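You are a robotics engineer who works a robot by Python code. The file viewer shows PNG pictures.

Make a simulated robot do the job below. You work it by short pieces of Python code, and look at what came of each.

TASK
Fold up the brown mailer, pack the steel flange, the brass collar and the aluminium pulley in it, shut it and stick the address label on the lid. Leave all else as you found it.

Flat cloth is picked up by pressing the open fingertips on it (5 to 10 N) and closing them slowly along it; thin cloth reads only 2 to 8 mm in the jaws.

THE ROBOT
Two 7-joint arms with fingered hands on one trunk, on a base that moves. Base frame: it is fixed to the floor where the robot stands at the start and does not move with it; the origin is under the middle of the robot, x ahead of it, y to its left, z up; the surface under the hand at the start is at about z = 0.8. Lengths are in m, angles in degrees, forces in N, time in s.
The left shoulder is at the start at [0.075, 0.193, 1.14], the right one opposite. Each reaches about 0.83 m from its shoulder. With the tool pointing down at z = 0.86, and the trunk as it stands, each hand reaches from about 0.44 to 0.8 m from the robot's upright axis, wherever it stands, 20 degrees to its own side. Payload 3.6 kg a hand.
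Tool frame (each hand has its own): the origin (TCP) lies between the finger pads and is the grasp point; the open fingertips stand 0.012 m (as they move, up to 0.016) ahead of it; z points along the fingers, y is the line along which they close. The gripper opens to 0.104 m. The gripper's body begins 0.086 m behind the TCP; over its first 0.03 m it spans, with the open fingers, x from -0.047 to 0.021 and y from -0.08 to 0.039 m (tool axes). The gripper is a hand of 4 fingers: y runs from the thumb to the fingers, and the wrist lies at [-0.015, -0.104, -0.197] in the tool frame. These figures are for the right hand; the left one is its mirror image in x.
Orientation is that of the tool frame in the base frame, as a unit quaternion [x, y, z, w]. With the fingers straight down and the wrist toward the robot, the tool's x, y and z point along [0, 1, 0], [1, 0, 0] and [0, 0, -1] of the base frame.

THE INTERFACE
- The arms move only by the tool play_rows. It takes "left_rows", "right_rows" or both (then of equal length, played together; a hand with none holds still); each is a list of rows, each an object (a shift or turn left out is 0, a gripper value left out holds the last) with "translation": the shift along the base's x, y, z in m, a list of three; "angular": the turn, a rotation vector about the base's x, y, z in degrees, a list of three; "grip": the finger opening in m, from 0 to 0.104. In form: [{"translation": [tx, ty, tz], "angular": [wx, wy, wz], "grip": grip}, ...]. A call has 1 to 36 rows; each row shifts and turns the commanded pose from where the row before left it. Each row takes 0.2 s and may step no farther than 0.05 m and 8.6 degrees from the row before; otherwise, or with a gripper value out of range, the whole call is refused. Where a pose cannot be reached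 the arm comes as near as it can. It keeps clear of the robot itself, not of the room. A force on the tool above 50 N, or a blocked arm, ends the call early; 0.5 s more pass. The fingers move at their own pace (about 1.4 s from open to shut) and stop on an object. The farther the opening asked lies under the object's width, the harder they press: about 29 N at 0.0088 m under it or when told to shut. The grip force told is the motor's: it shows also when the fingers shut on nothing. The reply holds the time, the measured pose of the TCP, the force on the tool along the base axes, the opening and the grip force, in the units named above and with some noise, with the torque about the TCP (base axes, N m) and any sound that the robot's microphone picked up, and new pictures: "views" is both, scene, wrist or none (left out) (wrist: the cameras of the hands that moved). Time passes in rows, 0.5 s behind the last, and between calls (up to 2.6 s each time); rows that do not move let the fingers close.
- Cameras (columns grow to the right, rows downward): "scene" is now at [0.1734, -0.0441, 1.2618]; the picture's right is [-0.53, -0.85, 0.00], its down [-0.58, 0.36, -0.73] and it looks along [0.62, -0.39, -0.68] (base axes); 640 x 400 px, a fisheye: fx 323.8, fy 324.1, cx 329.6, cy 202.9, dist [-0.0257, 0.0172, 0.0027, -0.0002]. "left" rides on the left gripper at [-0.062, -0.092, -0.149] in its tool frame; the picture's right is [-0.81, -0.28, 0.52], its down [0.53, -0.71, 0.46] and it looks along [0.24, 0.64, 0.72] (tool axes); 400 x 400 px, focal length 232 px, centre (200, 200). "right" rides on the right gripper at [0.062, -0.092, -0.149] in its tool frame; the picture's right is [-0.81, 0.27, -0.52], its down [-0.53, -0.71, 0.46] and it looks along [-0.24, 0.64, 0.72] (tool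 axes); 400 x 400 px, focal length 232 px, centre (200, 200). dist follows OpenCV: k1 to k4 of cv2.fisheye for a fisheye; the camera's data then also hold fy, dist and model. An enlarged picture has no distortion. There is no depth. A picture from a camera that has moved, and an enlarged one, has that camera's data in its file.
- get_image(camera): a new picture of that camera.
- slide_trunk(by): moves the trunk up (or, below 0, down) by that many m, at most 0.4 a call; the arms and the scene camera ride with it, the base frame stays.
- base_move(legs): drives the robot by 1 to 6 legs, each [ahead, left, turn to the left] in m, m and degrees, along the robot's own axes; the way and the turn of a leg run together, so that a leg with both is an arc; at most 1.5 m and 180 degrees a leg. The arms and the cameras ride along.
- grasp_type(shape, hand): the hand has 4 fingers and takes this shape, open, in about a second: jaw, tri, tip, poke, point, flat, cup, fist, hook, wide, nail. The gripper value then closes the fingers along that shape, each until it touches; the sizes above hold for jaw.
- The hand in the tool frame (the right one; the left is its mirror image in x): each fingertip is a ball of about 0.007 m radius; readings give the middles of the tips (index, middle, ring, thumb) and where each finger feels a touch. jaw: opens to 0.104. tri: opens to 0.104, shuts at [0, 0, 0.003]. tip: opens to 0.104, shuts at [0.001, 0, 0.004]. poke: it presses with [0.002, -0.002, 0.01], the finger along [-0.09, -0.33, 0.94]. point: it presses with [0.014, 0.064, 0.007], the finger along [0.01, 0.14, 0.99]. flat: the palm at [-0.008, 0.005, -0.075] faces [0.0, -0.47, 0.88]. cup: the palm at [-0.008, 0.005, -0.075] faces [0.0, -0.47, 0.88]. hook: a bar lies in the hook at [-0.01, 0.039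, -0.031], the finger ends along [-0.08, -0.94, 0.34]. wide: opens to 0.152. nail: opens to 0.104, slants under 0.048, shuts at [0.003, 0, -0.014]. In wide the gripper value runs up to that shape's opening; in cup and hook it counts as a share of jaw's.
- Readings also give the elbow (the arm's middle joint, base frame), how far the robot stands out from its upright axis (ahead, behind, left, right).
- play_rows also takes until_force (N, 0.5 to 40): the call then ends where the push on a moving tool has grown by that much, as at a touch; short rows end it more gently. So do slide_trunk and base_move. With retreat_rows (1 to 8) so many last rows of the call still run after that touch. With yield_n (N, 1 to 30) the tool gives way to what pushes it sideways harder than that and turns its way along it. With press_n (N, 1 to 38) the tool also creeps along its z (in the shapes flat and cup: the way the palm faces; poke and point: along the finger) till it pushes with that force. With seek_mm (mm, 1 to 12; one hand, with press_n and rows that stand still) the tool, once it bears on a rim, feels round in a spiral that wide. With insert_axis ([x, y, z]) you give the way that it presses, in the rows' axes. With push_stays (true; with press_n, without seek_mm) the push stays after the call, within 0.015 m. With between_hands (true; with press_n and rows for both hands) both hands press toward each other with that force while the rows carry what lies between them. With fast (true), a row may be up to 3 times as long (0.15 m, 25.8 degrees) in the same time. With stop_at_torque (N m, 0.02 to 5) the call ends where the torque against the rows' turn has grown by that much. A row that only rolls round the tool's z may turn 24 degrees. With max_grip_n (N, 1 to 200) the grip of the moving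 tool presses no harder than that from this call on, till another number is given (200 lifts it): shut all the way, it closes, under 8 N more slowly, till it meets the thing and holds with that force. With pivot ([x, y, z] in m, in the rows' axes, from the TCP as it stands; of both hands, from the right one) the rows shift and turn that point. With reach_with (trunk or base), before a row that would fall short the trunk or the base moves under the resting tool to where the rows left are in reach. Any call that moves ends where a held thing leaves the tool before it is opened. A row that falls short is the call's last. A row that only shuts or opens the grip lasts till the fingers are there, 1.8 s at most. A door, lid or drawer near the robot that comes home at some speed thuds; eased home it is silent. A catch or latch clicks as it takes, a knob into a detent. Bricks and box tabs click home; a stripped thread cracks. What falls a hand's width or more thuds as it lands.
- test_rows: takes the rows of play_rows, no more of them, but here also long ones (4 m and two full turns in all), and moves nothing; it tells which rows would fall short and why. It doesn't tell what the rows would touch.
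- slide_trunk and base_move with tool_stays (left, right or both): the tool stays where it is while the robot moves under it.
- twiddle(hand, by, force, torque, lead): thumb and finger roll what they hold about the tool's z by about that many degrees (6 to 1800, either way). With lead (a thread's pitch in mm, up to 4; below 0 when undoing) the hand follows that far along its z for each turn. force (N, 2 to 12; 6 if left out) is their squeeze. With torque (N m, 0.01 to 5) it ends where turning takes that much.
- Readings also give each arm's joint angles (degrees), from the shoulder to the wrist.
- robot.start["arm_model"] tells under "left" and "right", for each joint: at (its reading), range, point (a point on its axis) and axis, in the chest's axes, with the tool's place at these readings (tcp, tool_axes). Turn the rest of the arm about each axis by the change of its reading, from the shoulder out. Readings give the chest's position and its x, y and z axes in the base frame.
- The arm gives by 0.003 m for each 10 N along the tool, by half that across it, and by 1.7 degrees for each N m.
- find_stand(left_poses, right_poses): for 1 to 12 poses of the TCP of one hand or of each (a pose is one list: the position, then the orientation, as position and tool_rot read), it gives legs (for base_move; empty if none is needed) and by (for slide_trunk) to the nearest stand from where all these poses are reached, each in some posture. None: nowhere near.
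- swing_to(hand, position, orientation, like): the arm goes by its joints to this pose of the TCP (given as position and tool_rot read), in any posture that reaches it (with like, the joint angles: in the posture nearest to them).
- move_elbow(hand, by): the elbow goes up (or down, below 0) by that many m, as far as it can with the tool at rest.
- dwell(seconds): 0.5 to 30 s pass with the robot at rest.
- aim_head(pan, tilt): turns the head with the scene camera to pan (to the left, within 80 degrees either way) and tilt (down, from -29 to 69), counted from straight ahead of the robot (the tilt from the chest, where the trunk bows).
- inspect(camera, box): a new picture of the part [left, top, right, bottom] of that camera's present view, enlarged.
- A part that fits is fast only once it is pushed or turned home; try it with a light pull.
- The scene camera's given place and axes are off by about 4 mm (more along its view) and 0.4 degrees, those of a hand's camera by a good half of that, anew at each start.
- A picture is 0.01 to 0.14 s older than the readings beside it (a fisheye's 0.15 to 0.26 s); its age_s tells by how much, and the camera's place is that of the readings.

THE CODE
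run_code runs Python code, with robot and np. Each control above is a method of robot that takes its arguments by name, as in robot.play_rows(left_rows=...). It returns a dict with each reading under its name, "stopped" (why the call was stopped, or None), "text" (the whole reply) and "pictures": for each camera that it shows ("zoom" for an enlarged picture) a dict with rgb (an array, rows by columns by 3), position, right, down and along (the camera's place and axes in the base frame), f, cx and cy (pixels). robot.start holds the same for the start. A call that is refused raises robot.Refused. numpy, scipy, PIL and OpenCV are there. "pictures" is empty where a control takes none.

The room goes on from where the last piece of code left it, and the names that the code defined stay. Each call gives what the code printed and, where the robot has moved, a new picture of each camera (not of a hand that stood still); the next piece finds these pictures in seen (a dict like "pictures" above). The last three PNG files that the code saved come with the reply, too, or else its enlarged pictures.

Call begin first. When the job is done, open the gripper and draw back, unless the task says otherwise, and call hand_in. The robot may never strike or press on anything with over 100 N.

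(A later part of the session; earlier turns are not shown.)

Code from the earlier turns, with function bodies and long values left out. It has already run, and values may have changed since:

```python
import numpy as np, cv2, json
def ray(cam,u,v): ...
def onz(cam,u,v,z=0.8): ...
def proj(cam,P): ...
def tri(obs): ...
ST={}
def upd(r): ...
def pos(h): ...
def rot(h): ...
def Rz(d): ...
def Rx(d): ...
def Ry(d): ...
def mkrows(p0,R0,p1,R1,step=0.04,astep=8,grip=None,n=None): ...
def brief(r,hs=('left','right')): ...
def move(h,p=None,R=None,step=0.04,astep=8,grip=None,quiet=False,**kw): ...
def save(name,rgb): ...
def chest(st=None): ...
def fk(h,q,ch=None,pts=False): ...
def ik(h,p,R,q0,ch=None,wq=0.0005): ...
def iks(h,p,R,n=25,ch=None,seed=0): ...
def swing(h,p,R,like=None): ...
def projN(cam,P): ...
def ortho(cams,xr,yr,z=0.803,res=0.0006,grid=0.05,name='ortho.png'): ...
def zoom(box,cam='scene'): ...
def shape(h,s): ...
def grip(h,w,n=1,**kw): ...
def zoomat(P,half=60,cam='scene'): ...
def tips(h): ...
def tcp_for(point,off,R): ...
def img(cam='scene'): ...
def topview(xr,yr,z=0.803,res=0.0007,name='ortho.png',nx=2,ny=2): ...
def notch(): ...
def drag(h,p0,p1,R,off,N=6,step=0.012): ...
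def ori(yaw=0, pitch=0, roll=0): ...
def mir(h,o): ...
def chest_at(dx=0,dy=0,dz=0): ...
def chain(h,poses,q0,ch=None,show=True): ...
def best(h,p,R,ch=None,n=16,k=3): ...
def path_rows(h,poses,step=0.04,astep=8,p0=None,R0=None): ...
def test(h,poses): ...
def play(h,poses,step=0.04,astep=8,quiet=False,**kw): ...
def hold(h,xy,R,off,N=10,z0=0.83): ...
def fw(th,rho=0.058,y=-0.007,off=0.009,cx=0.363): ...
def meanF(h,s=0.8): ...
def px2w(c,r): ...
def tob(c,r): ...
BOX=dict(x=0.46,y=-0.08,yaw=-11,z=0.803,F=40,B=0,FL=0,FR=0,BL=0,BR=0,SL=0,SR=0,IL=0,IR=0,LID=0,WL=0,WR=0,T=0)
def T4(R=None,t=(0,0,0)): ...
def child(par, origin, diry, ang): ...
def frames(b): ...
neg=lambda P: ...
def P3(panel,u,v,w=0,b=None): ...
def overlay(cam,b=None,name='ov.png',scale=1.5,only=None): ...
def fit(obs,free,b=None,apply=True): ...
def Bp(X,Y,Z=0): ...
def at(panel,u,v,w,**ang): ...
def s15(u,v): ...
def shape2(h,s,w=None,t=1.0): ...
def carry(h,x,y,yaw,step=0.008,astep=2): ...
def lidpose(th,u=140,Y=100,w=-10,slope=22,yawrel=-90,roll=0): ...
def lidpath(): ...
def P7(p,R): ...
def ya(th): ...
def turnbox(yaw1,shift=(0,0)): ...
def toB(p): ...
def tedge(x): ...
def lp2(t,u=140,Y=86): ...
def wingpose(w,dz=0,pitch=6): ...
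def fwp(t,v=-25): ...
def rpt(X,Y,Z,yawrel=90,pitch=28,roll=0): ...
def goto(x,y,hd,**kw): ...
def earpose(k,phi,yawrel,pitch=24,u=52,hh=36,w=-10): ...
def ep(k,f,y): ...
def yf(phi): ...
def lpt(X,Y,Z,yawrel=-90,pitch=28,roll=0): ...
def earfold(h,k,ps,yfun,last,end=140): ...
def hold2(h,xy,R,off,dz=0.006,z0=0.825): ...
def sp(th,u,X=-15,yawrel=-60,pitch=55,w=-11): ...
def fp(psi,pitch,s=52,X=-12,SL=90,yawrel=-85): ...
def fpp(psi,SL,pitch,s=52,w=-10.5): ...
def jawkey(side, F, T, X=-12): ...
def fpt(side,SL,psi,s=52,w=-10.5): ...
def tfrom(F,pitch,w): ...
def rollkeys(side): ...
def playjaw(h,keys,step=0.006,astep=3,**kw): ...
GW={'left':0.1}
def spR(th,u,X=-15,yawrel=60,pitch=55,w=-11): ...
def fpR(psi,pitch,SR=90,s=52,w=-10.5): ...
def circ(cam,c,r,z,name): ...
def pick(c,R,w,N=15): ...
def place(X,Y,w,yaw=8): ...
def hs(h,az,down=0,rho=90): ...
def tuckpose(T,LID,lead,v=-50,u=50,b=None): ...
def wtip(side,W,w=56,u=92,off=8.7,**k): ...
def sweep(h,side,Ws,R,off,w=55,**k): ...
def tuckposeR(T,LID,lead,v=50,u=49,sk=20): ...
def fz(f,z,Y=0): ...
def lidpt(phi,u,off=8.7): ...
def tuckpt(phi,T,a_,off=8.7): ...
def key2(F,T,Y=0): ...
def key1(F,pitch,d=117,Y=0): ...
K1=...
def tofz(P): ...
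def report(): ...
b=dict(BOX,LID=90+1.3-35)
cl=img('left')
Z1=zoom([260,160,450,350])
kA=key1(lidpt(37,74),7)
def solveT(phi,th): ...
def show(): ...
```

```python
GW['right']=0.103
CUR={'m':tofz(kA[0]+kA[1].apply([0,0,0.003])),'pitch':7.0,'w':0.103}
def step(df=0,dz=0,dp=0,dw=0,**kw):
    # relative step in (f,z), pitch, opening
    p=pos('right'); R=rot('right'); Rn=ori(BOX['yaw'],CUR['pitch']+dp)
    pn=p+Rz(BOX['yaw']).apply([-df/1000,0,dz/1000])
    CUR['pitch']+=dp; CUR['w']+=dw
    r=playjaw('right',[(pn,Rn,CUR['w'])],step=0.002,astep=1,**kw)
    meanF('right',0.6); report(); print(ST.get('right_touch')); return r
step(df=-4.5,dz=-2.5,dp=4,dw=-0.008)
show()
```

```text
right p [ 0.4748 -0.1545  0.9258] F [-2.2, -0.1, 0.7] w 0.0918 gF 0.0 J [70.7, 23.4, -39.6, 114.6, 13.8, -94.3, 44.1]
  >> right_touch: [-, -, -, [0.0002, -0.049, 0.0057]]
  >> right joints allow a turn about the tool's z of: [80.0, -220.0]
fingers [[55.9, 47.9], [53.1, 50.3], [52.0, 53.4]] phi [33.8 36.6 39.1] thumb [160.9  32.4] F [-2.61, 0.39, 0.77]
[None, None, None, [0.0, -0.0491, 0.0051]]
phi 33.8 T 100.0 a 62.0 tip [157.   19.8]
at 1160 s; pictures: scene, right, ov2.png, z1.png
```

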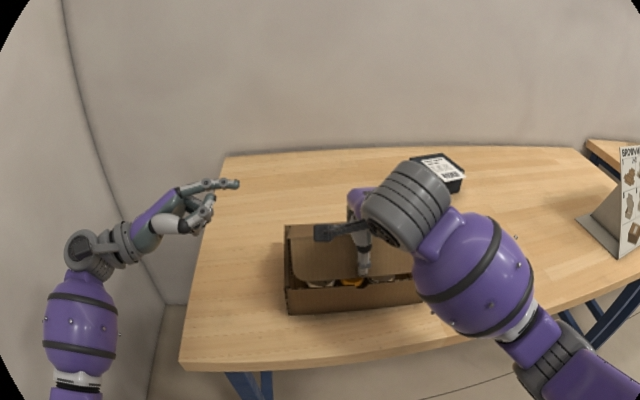

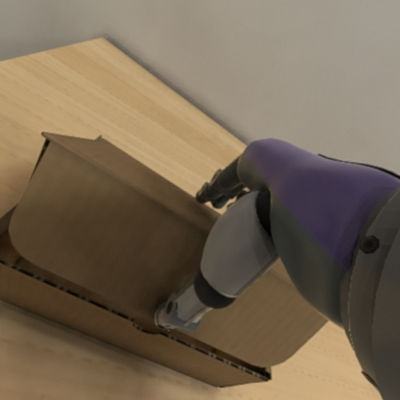

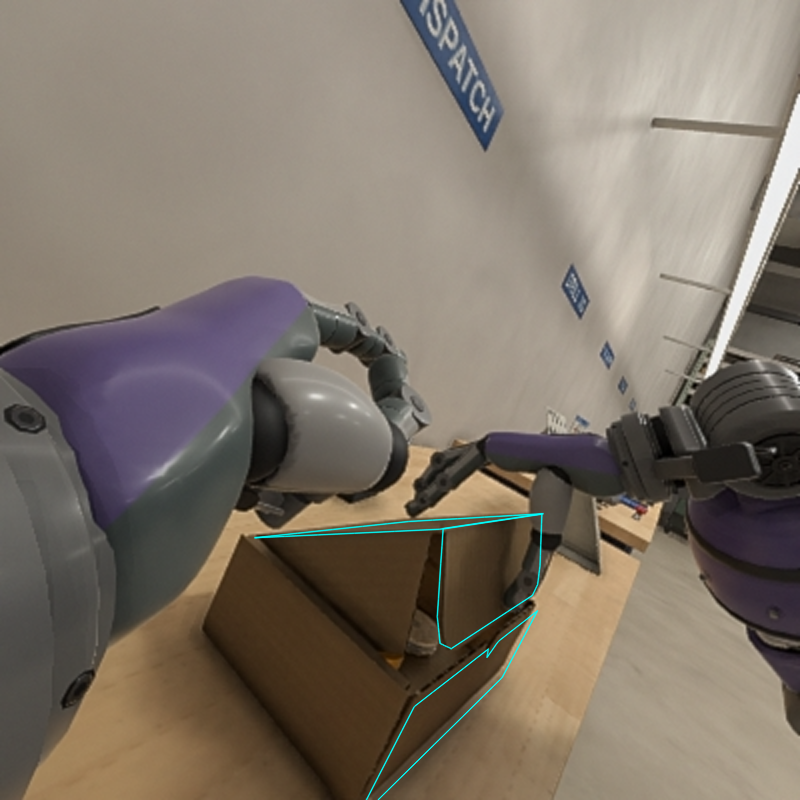

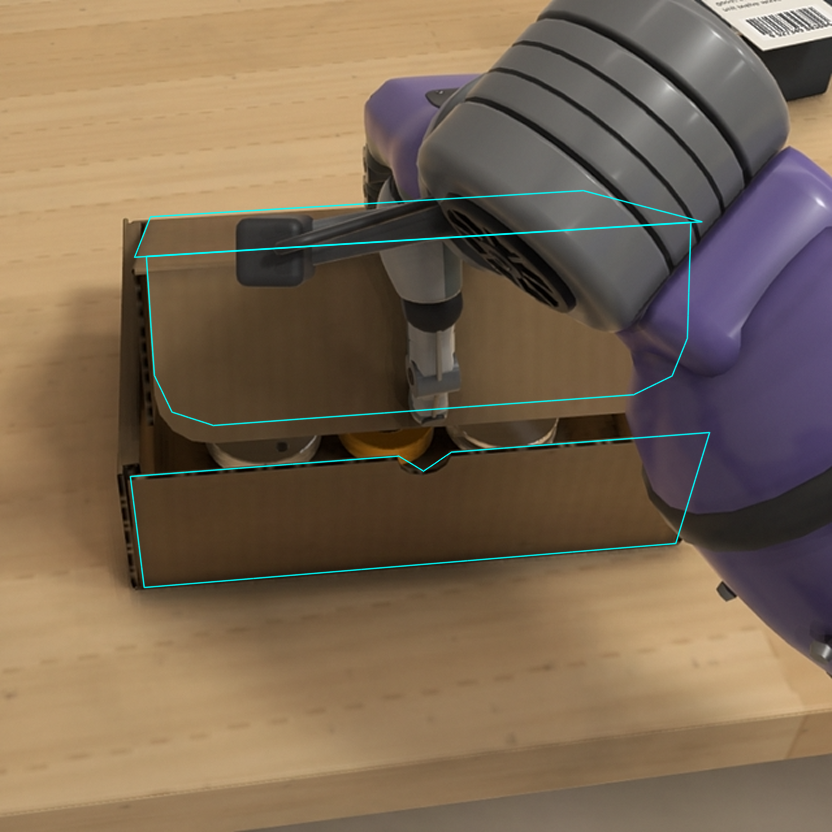

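```python
step(df=-2.5,dz=-5,dp=0,dw=-0.007)
show()
```

```text
right p [ 0.477  -0.1552  0.9198] F [-2.7, 0.3, 1.4] w 0.0902 gF 0.1 J [70.1, 23.5, -39.8, 114.0, 13.1, -92.9, 44.2]
  >> right_touch: [-, -, -, [0.0006, -0.048, 0.0065]]
  >> right joints allow a turn about the tool's z of: [40.0, -220.0]
fingers [[55.6, 43.5], [57.7, 44.3], [58.3, 48.3]] phi [31.  30.6 33. ] thumb [152.3  24.9] F [-1.28, 0.12, 1.36]
[None, [-0.0107, 0.0449, 0.0081], None, [0.0003, -0.0432, 0.0075]]
phi 30.6 T 109.0 a 56.4 tip [147.    7.9]
at 1164 s; pictures: scene, right, ov2.png, z1.png
```

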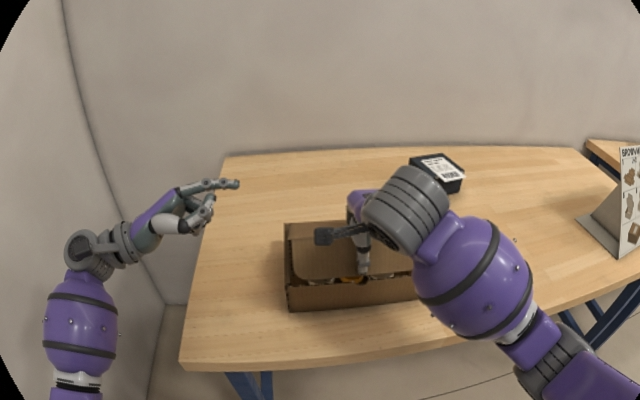

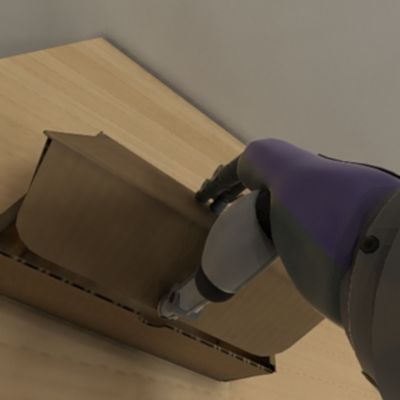

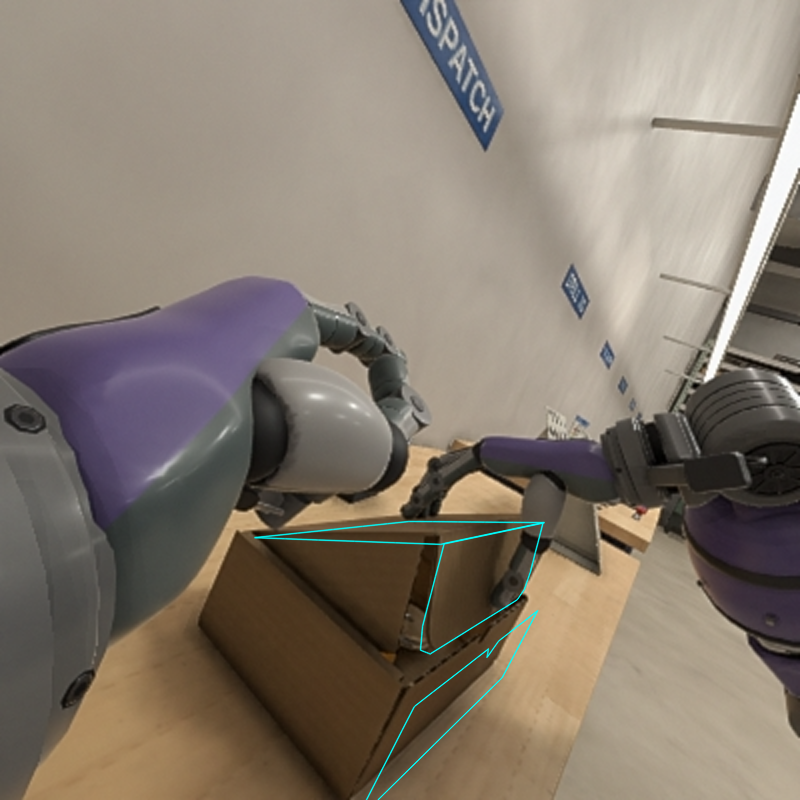

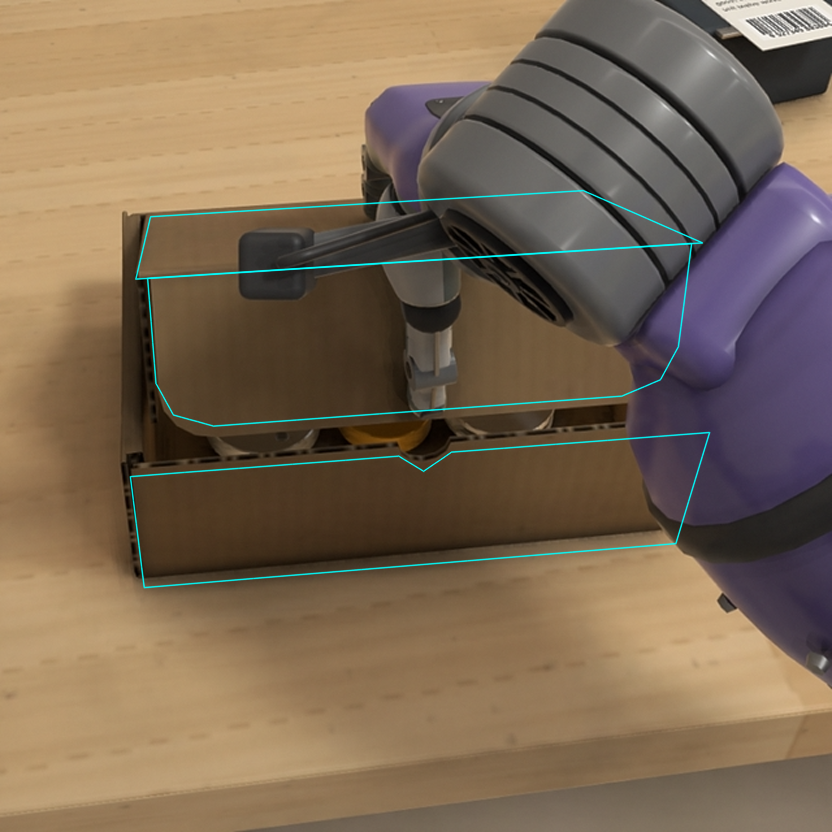

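```python
Z1=zoom([260,170,450,360]); cl=img('left')
s13=lambda u,v:((u+.5)/1.3-.5,(v+.5)/1.3-.5)
s2=lambda u,v:((u+.5)/2-.5,(v+.5)/2-.5)
b=dict(BOX,y=BOX['y']-0.002,LID=62,T=103)
b=fit([(Z1,('F',77,-120.5),s13(129,465)),(Z1,('F',0,-120.5),s13(143,575)),(Z1,('F',66,0),s13(426,458)),(Z1,('LID',154,112.5),s13(136,277)),(Z1,('T',72,86),s13(210,436)),(Z1,('B',78.5,120.5),s13(134,213))],['x','y','LID','T'],b=b,apply=False)
overlay(Z1,b,name='z1.png',scale=1.3,only=['LID','T','F'])
Z2=zoom([170,230,300,360],'left'); overlay(Z2,dict(b,y=b['y']+0.002),name='z2.png',scale=1.3,only=['LID','T','F'])
phi=180-b['B']-b['LID']; print(phi,tuckpt(phi,b['T'],72,0))
```

```text
{'x': 0.5076, 'y': -0.1565, 'LID': 61.8534, 'T': 100.2415} res [ 0.7 -0.   0.5  0.8 -4.1  1.6 -0.  -0.   2.6 -0.1  0.2 -2.2]
29.421855292151434 [157.7931   7.6471]
at 1164 s; pictures: z1.png, z2.png
```

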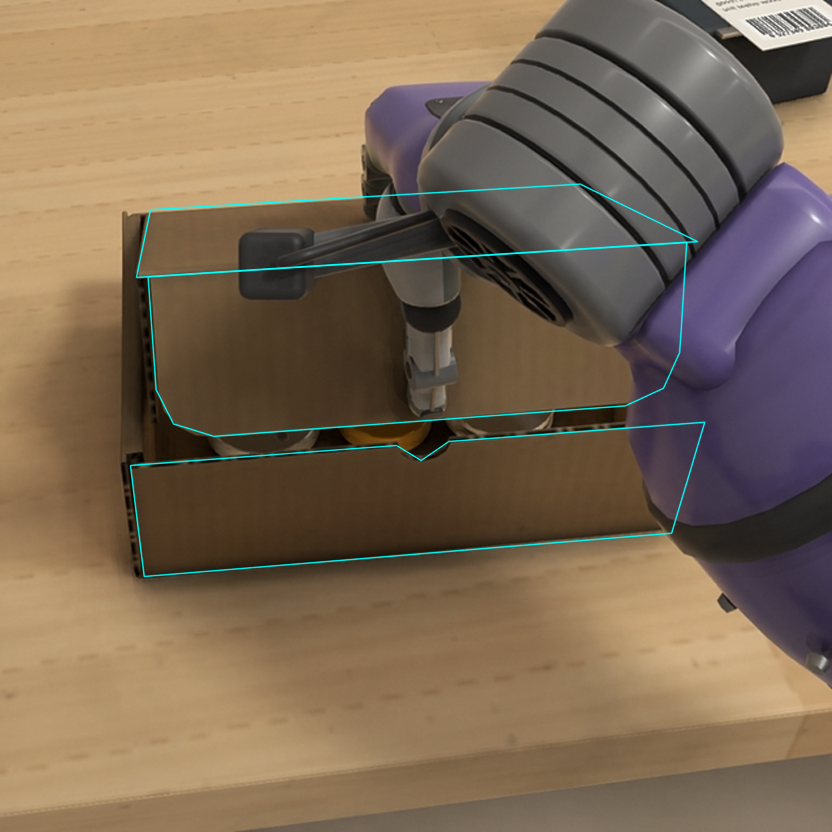

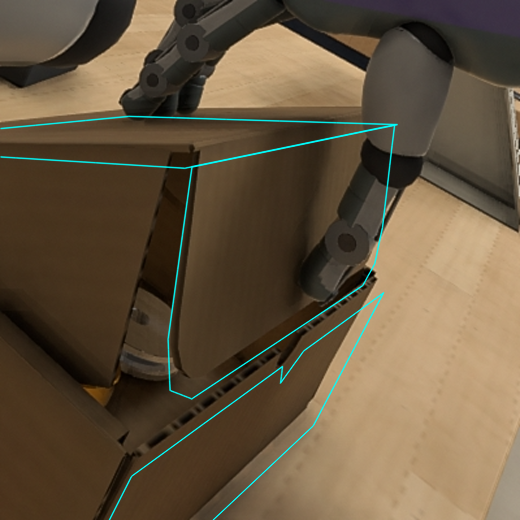

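```python
BOX.update(x=b['x'],y=b['y']+0.002,LID=b['LID'],T=b['T'])
b2=fit([(Z2,('F',77,-120.5),s13(134,455)),(Z2,('F',77,120.5),s13(375,275)),(Z2,('LID',154,112.5),s13(191,150)),(Z2,('T',72,86),s13(199,377)),(Z2,('T',65,102),s13(180,370)),(Z2,('F',0,120.5),s13(309,407))],['x','y','z','LID','T'],apply=False)
overlay(Z2,b2,name='z2.png',scale=2,only=['LID','T','F','WL'])
phi=180-b2['B']-b2['LID']; print(phi,tuckpt(phi,b2['T'],72,0)); print(tofz(P3('F',77,0,0)))
report()
```

```text
{'x': 0.5124, 'y': -0.1619, 'z': 0.8045, 'LID': 61.6666, 'T': 98.241} res [ 0.4 -4.5  4.   4.4 -3.9  0.4  1.   0.8 -1.  -1.   1.8  3.3]
29.60871997951847 [160.124    9.0366]
[161.9232  -1.4895]
fingers [[61.2, 43.5], [63.3, 44.3], [63.9, 48.3]] phi [28.8 28.5 30.8] thumb [157.9  24.9] F [-1.28, 0.12, 1.36]
at 1164 s; pictures: z2.png
```

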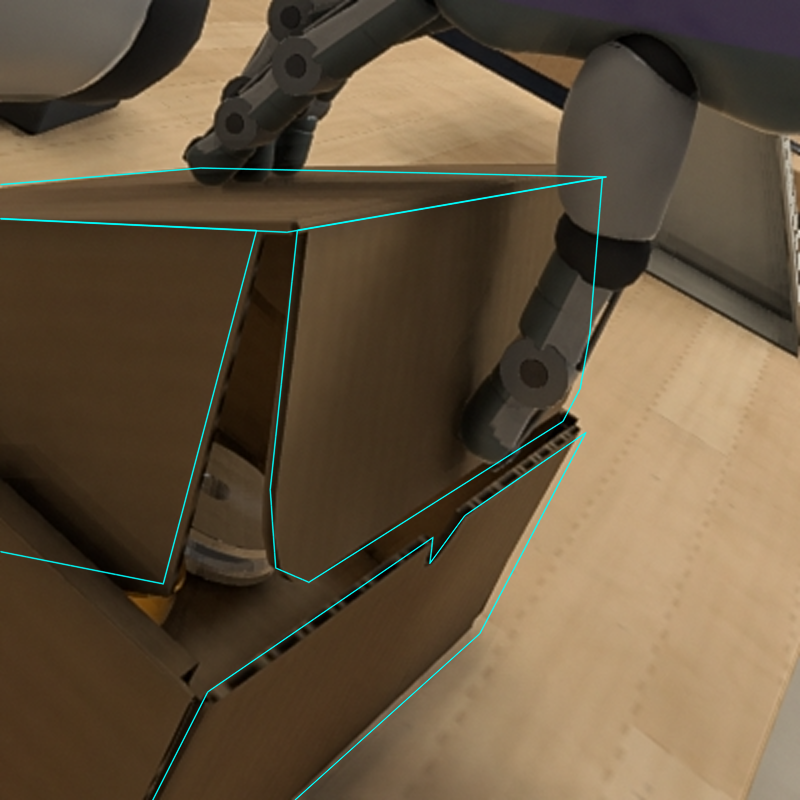

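```python
step(df=0,dz=-6,dp=3,dw=-0.004)
Z1=zoom([275,215,425,325]); save('z1.png',cv2.resize(np.ascontiguousarray(Z1['rgb']).astype(np.uint8),None,fx=1.4,fy=1.4,interpolation=cv2.INTER_CUBIC))
Z2=zoom([170,240,300,370],'left'); save('z2.png',cv2.resize(np.ascontiguousarray(Z2['rgb']).astype(np.uint8),None,fx=2,fy=2,interpolation=cv2.INTER_CUBIC))
```

```text
right p [ 0.4782 -0.1546  0.9152] F [-1.0, 0.4, 2.7] w 0.086 gF 4.8 J [67.6, 24.8, -40.2, 115.8, 10.3, -89.2, 45.2]
  >> right_touch: [[0.0056, 0.0459, 0.0102], [-0.011, 0.0445, 0.0084], -, [-0.0005, -0.0421, 0.007]]
  >> right joints allow a turn about the tool's z of: [80.0, -220.0]
fingers [[61.1, 41.0], [63.7, 41.7], [65.4, 44.3]] phi [27.  26.6 27.8] thumb [155.   18.1] F [-1.09, 0.0, 2.2]
[[0.0062, 0.0468, 0.0097], [-0.0111, 0.0438, 0.0072], None, [-0.0011, -0.0422, 0.007]]
at 1166 s; pictures: scene, right, z1.png, z2.png
```

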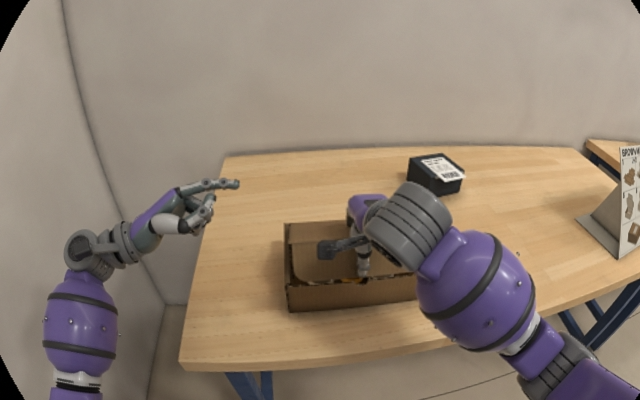

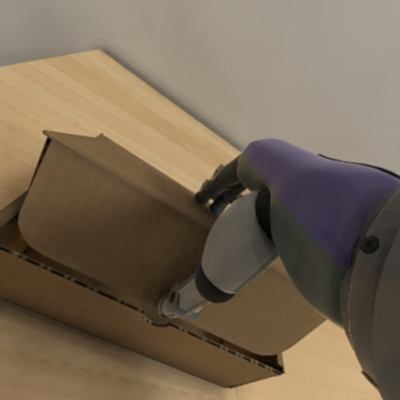

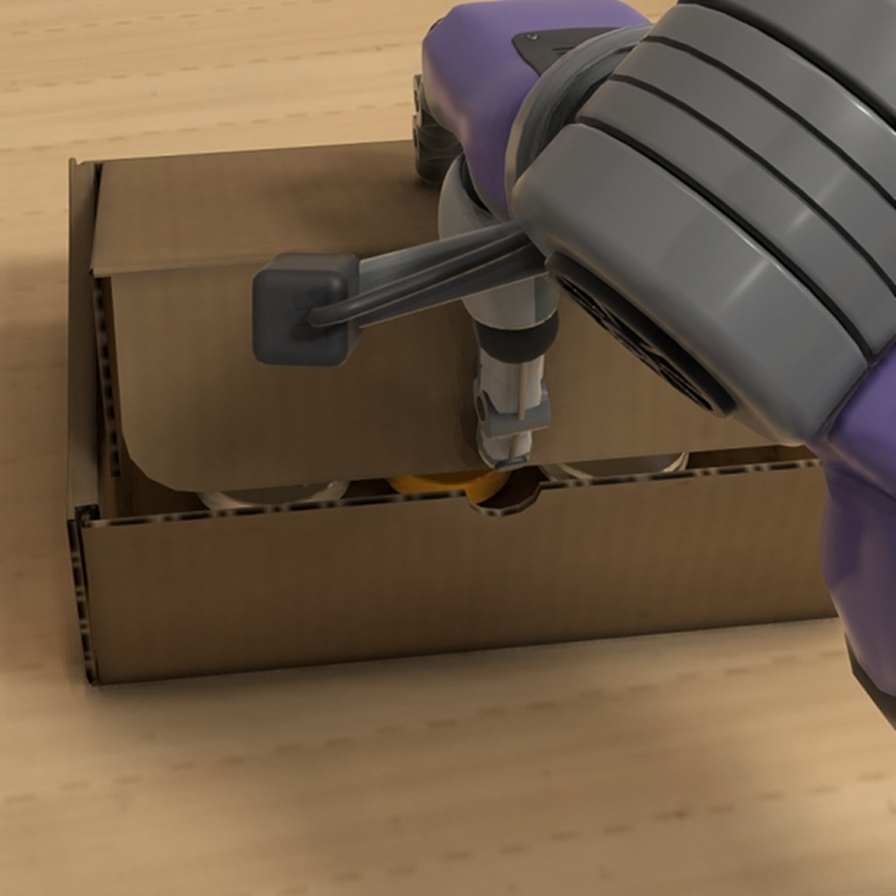

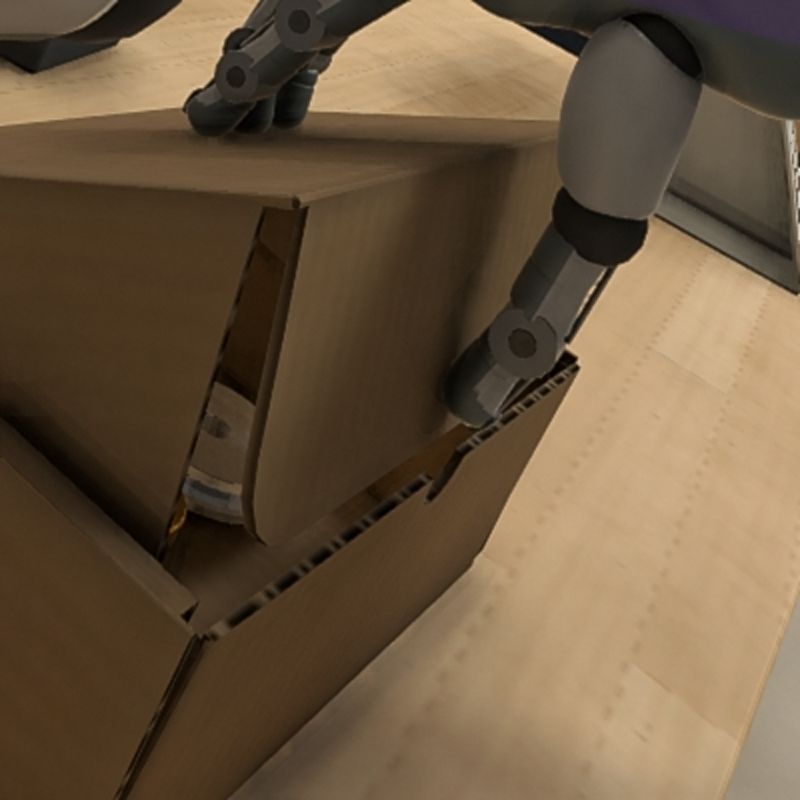

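```python
step(df=1.0,dz=-7.5,dp=2.5,dw=0,until_force=6)
def look():
    Z1=zoom([275,215,425,325]); save('z1.png',cv2.resize(np.ascontiguousarray(Z1['rgb']).astype(np.uint8),None,fx=1.4,fy=1.4,interpolation=cv2.INTER_CUBIC))
    Z2=zoom([170,240,300,370],'left'); save('z2.png',cv2.resize(np.ascontiguousarray(Z2['rgb']).astype(np.uint8),None,fx=2,fy=2,interpolation=cv2.INTER_CUBIC))
look()
```

```text
right p [ 0.476  -0.1545  0.9072] F [-2.0, -1.2, 4.1] w 0.086 gF 5.2 J [66.0, 26.1, -42.3, 116.9, 6.6, -86.4, 47.4]
  >> right_touch: [[0.0061, 0.046, 0.0094], [-0.0135, 0.0459, 0.0092], -, [-0.0005, -0.0414, 0.0065]]
  >> right joints allow a turn about the tool's z of: [90.0, -230.0]
fingers [[63.5, 35.7], [66.3, 36.4], [68.1, 39.0]] phi [22.5 22.2 23.4] thumb [156.2   8.2] F [-1.91, -0.78, 4.19]
[[0.0059, 0.0456, 0.0091], [-0.0132, 0.046, 0.0094], None, [0.0003, -0.0421, 0.0077]]
at 1167 s; pictures: scene, right, z1.png, z2.png
```

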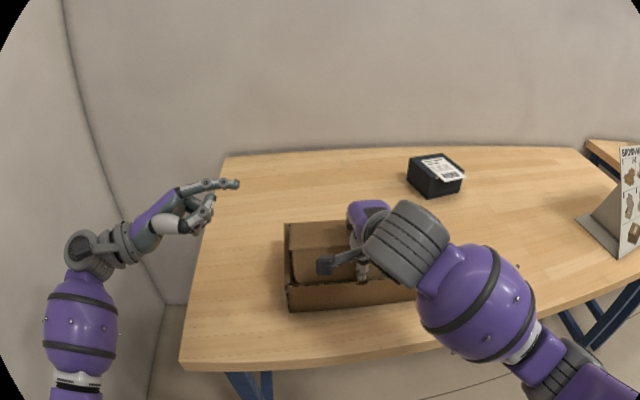

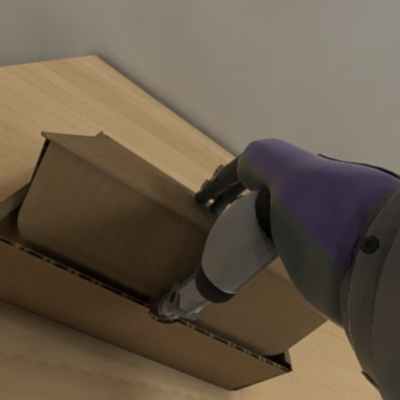

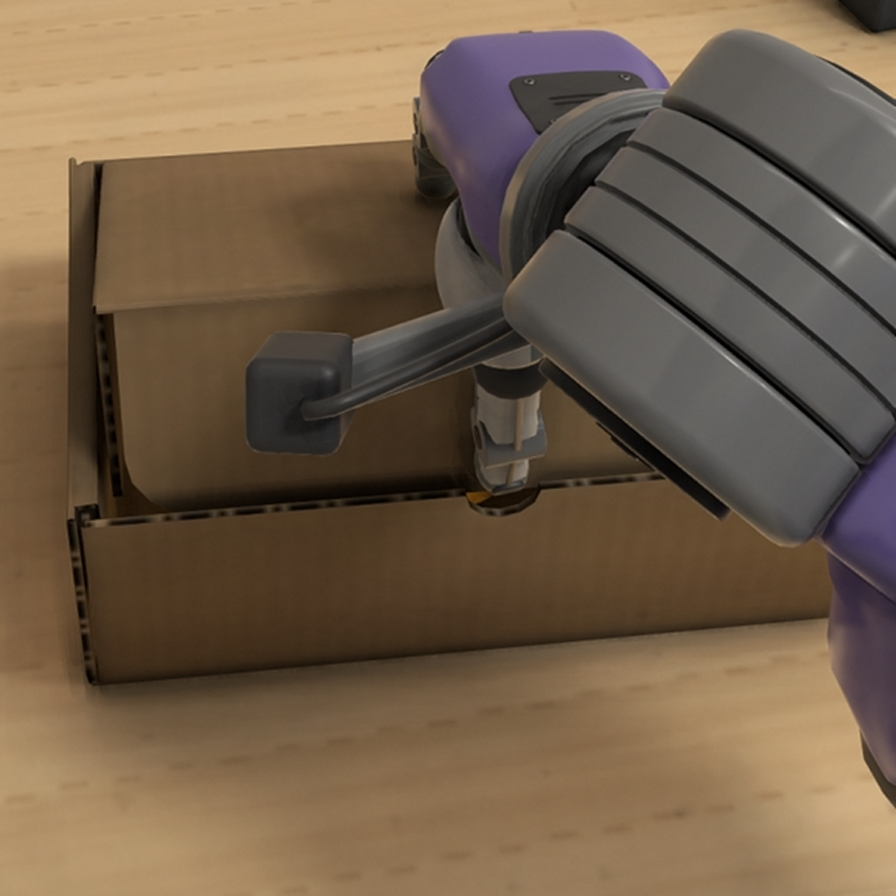

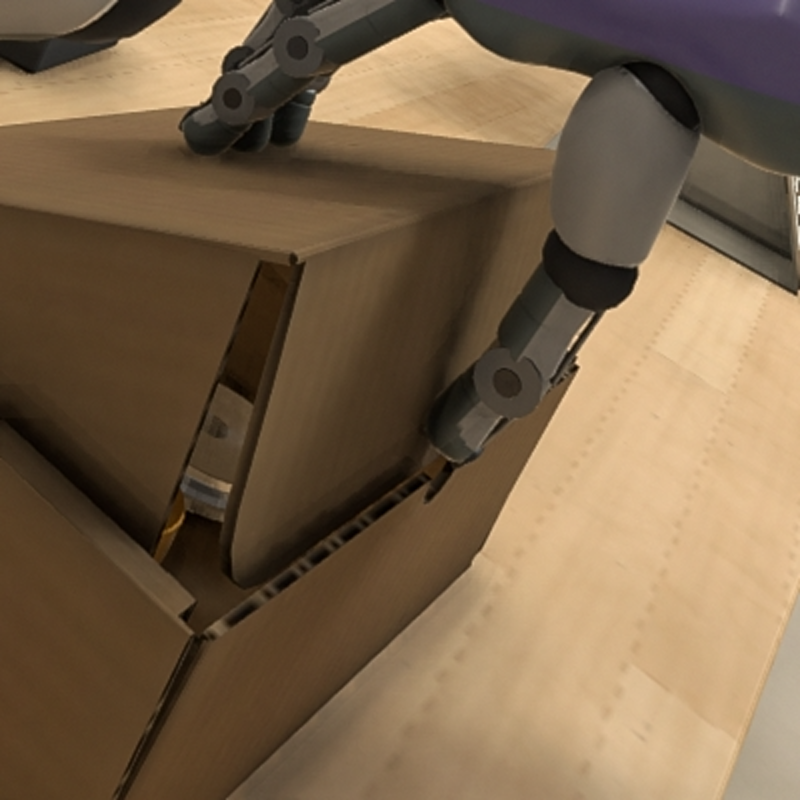

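```python
step(df=3,dz=-2.5,dp=-3,dw=0,until_force=8)
step(df=25,dz=3,dp=-6,dw=0,until_force=8)
look()
```

```text
right p [ 0.4735 -0.1561  0.9044] F [0.1, 0.0, 3.5] w 0.0841 gF 1.5 J [67.4, 25.3, -41.6, 115.7, 9.9, -89.1, 46.2]
  >> right_touch: [-, [-0.0118, 0.0479, 0.0107], -, [0.0008, -0.0388, 0.0057]]
  >> right joints allow a turn about the tool's z of: [80.0, -220.0]
fingers [[63.6, 31.6], [65.7, 31.4], [66.7, 34.9]] phi [19.4 18.7 21. ] thumb [162.7   8.4] F [-0.15, -0.14, 3.35]
[None, [-0.0124, 0.0491, 0.0093], None, None]
right p [ 0.4745 -0.1547  0.9049] F [0.4, 0.0, 0.8] w 0.0855 gF 0.0 J [67.3, 25.4, -41.6, 115.8, 9.9, -89.1, 46.2]
STOPPED stopped in row 1 (right hand): the held thing left the tool; the commanded pose is now the measured one
  >> right_touch: [[0.0062, 0.0463, 0.0097], [-0.012, 0.0474, 0.0083], -, -]
  >> right joints allow a turn about the tool's z of: [80.0, -220.0]
  >> stopped in row 1 (right hand): the held thing left the tool; the commanded pose is now the measured one
fingers [[65.4, 31.4], [65.7, 30.3], [66.6, 35.3]] phi [18.8 17.9 21.3] thumb [162.6   8.8] F [0.37, 0.25, 1.31]
[[0.006, 0.046, 0.0089], [-0.0117, 0.0465, 0.0092], None, None]
at 1171 s; pictures: scene, right, z1.png, z2.png
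```

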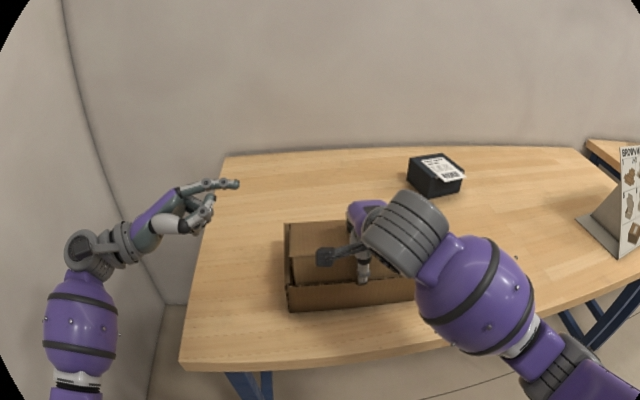

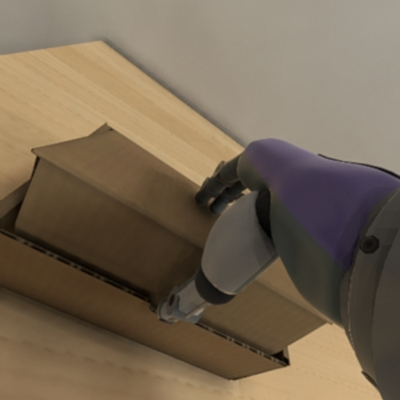

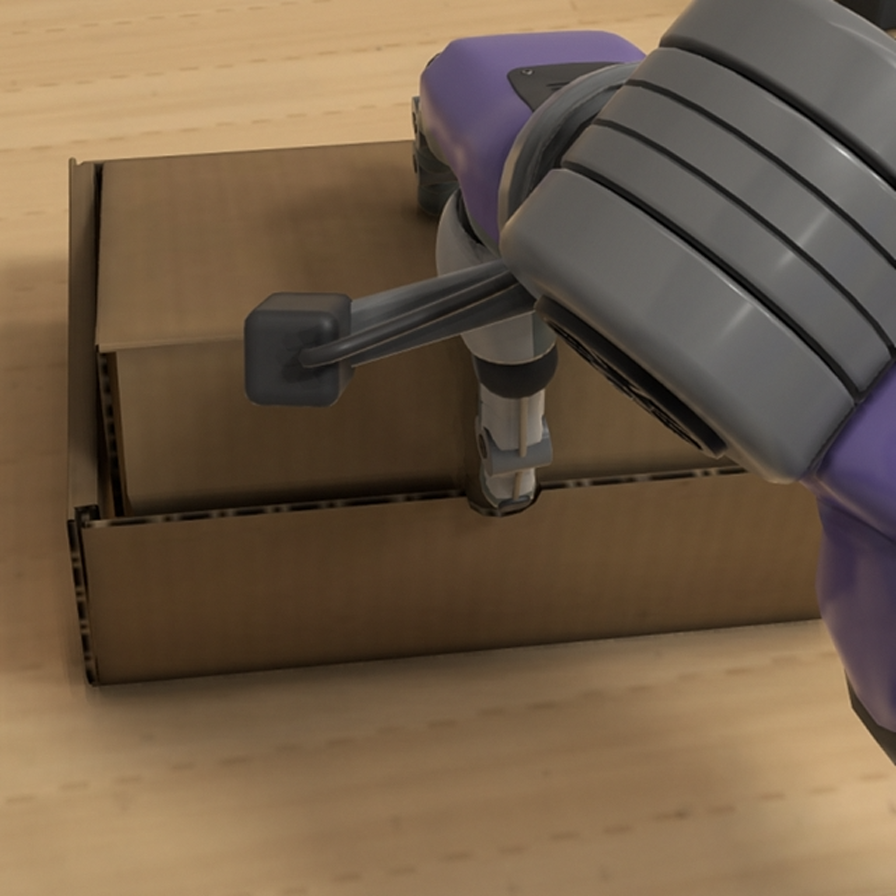

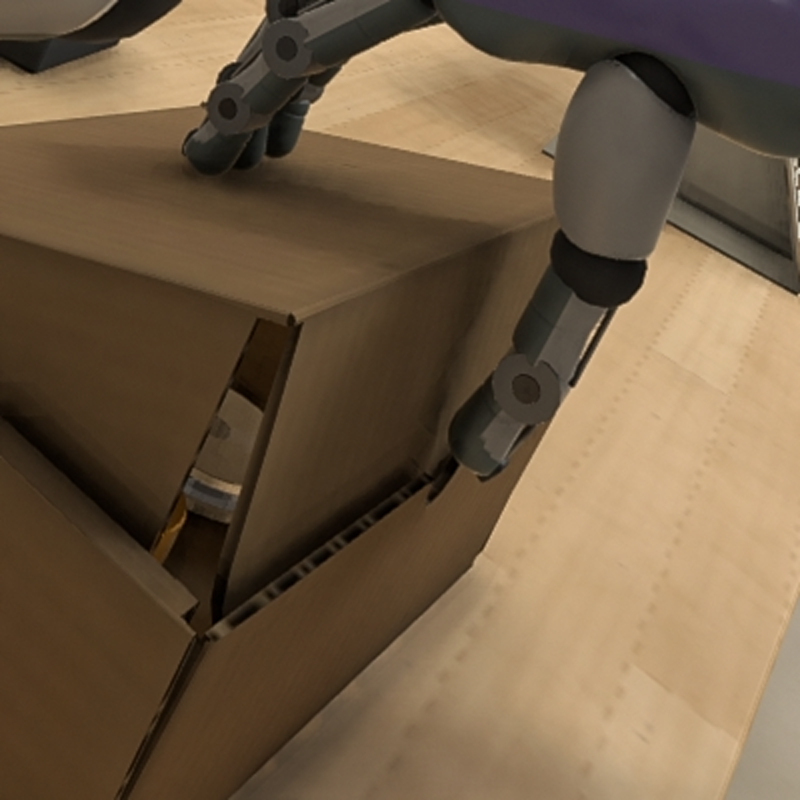

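```python
step(df=25,dz=3,dp=0,dw=0,until_force=8)
step(df=30,dz=-4,dp=0,dw=0,until_force=8)
look()
```

```text
right p [ 0.4487 -0.1563  0.908 ] F [1.4, 0.3, 1.1] w 0.0843 gF 0.1 J [68.1, 24.8, -40.0, 118.0, 15.2, -96.8, 45.4]
  >> right_touch: [-, [-0.0113, 0.0501, 0.0124], -, -]
  >> right joints allow a turn about the tool's z of: [30.0, -220.0]
fingers [[90.9, 29.3], [92.0, 29.2], [91.6, 33.3]] phi [12.6 12.5 14.8] thumb [189.9  17.2] F [0.85, 0.05, 1.55]
[None, [-0.0116, 0.0489, 0.0124], None, None]
right p [ 0.4176 -0.1546  0.9017] F [0.5, 0.5, 1.1] w 0.0842 gF 0.1 J [64.2, 26.1, -40.3, 124.7, 13.2, -99.4, 47.8]
  >> right_touch: [-, [-0.0138, 0.0498, 0.0112], -, -]
  >> right joints allow a turn about the tool's z of: [20.0, -240.0]
fingers [[121.0, 25.3], [122.6, 24.7], [122.1, 29.1]] phi [7.8 7.4 9.5] thumb [220.1  12.7] F [0.53, 0.29, 1.34]
[None, [-0.0115, 0.0496, 0.0133], None, None]
at 1179 s; pictures: scene, right, z1.png, z2.png
```

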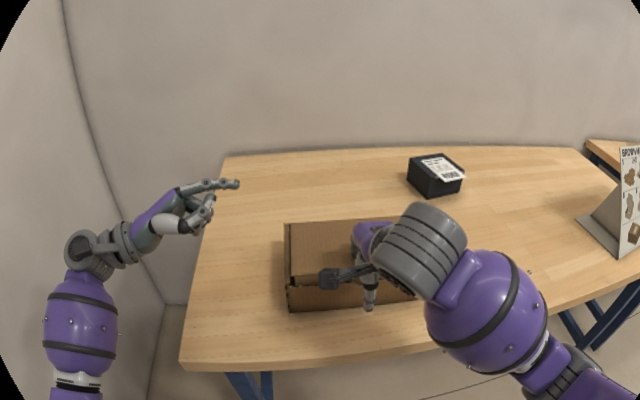

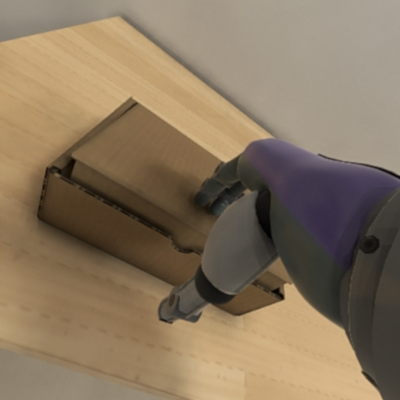

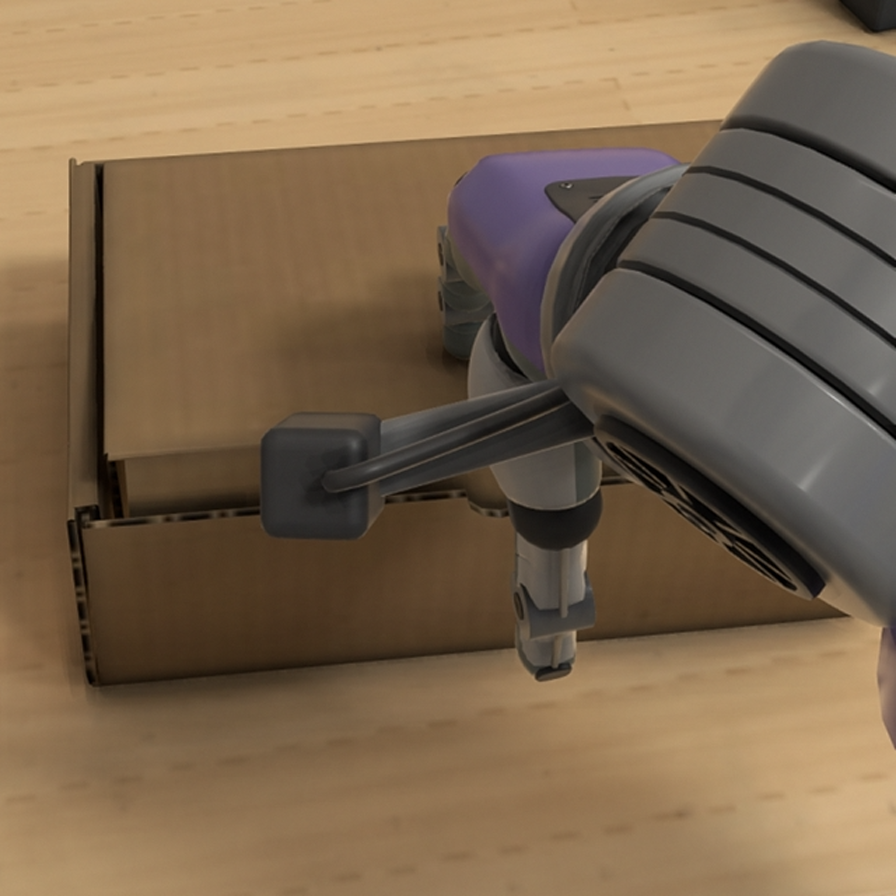

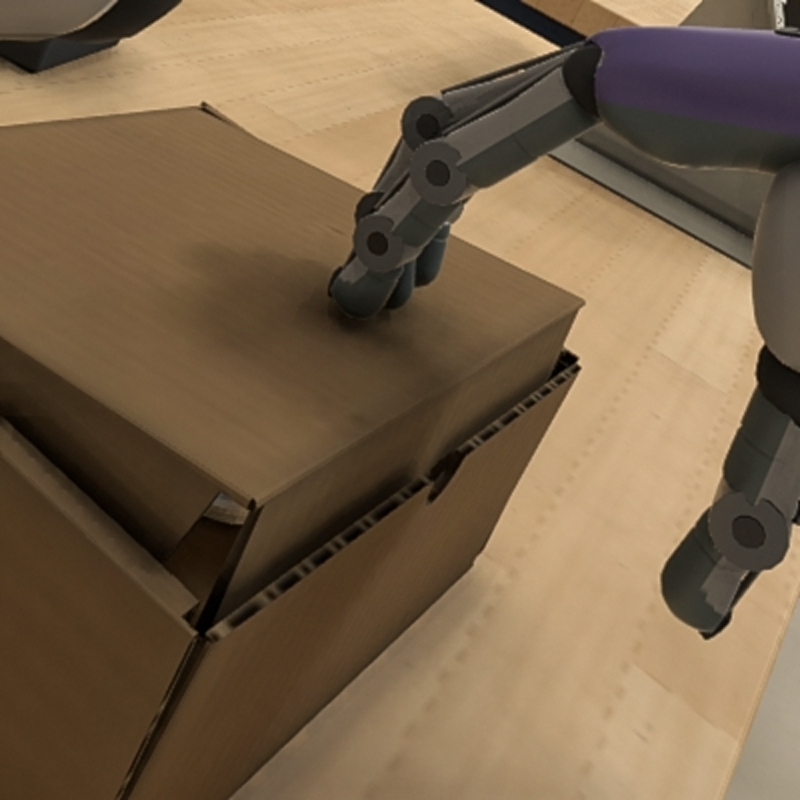

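```python
step(df=8,dz=-8,dp=0,dw=0,until_force=6)
r=upd(robot.play_rows(right_rows=[{'translation':[0,0,-0.0015]}]*14,until_force=6)); brief(r,['right'])
meanF('right',0.8); report()
look()
```

```text
right p [ 0.4115 -0.1554  0.8947] F [0.1, -0.7, 0.7] w 0.0848 gF 0.1 J [62.9, 26.6, -41.0, 125.8, 12.3, -99.2, 48.1]
  >> right_touch: [-, [-0.0097, 0.0501, 0.0127], -, -]
  >> right joints allow a turn about the tool's z of: [20.0, -240.0]
fingers [[127.9, 16.0], [128.6, 15.5], [128.7, 19.9]] phi [3.3 3.  5. ] thumb [227.    3.9] F [0.06, 0.1, 0.7]
[None, [-0.009, 0.0505, 0.0116], None, None]
right p [ 0.4101 -0.1554  0.8828] F [-0.1, 0.3, 1.9] w 0.085 gF 0.0 J [61.0, 27.1, -41.6, 125.4, 10.5, -96.9, 48.6]
STOPPED stopped in row 12 (right hand): the force on the tool changed by as much as was asked; the commanded pose now lies on the row's line, as far along as the tool got
  >> right_touch: [-, [-0.0094, 0.0503, 0.0117], -, -]
  >> right joints allow a turn about the tool's z of: [30.0, -240.0]
  >> stopped in row 12 (right hand): the force on the tool changed by as much as was asked; the commanded pose now lies on the row's line, as far along as the tool got
fingers [[129.1, 4.8], [129.6, 4.3], [129.8, 8.7]] phi [-1.7 -1.9  0. ] thumb [228.1  -7.8] F [-0.85, -0.38, 2.35]
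at 1185 s; pictures: scene, right, z1.png, z2.png
```

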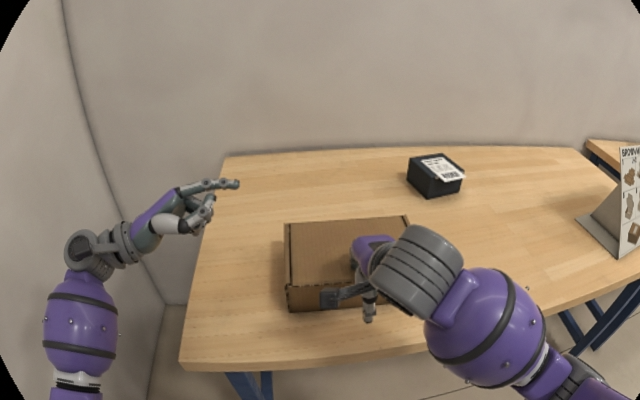

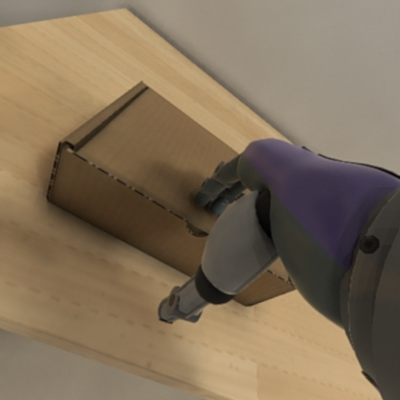

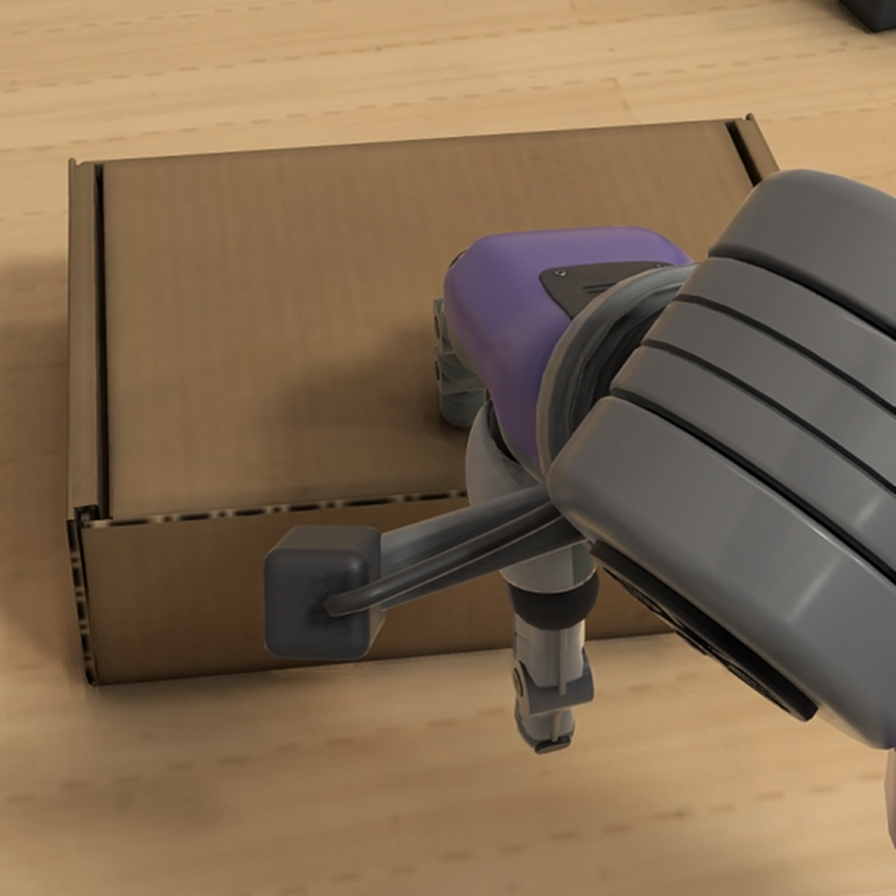

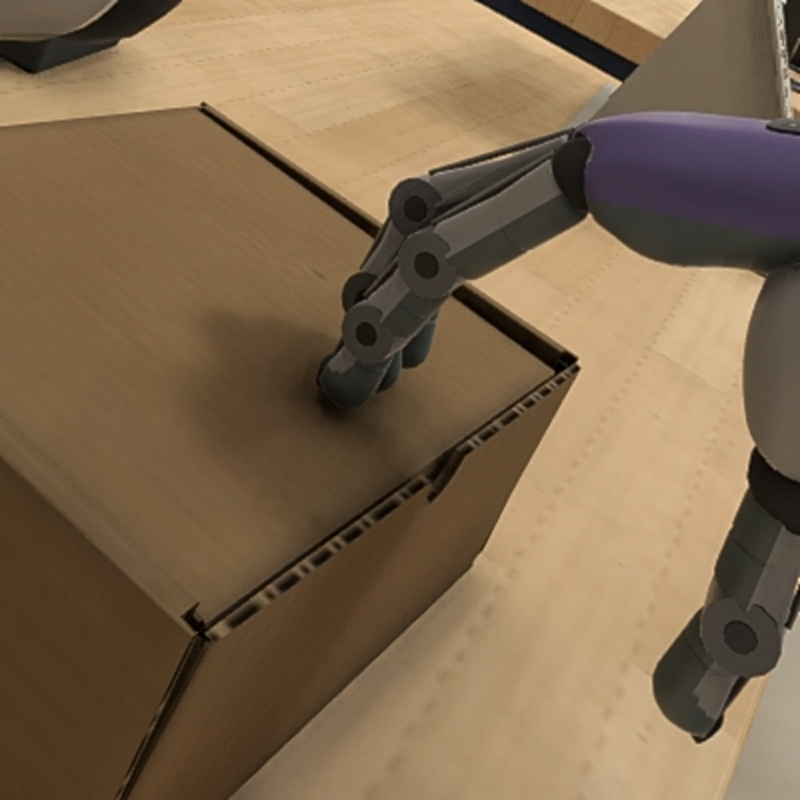

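```python
r=upd(robot.play_rows(right_rows=[{'translation':[0,0,-0.001]}]*4+[{}]*4)); brief(r,['right']); report()
r=upd(robot.play_rows(right_rows=[{'translation':[0,0,0.002]}]*10+[{'translation':[0,0,0.01]}]*5)); brief(r,['right'])
r=upd(robot.dwell(seconds=3)); brief(r,['right'])
look()
```

```text
right p [ 0.4105 -0.1555  0.8812] F [-0.6, -0.9, 7.6] w 0.0853 gF 0.1 J [60.6, 27.3, -41.7, 125.4, 10.2, -96.0, 48.4]
  >> left_mean force: [-0.18, 0.34, 0.03]
  >> right_mean force: [-0.42, -0.27, 7.9]
  >> right_touch: [-, [-0.0097, 0.0512, 0.0116], -, -]
  >> right joints allow a turn about the tool's z of: [30.0, -240.0]
fingers [[129.1, 3.3], [127.6, 2.9], [129.8, 7.2]] phi [-2.4 -2.6 -0.6] thumb [227.9 -10.7] F [-0.42, -0.27, 7.9]
right p [ 0.4107 -0.1559  0.9481] F [0.3, 0.7, 1.0] w 0.0852 gF 0.0 J [69.0, 23.9, -37.4, 127.7, 17.0, -107.8, 45.9]
  >> right joints allow a turn about the tool's z of: [10.0, -240.0]
right p [ 0.4108 -0.1559  0.948 ] F [0.2, -0.3, 0.1] w 0.0852 gF 0.0 J [69.0, 23.9, -37.4, 127.7, 17.0, -107.8, 45.9]
  >> left_mean force: [-0.03, -0.1, -0.06]
  >> right_mean force: [0.07, 0.02, 0.14]
at 1193 s; pictures: scene, right, z1.png, z2.png
```

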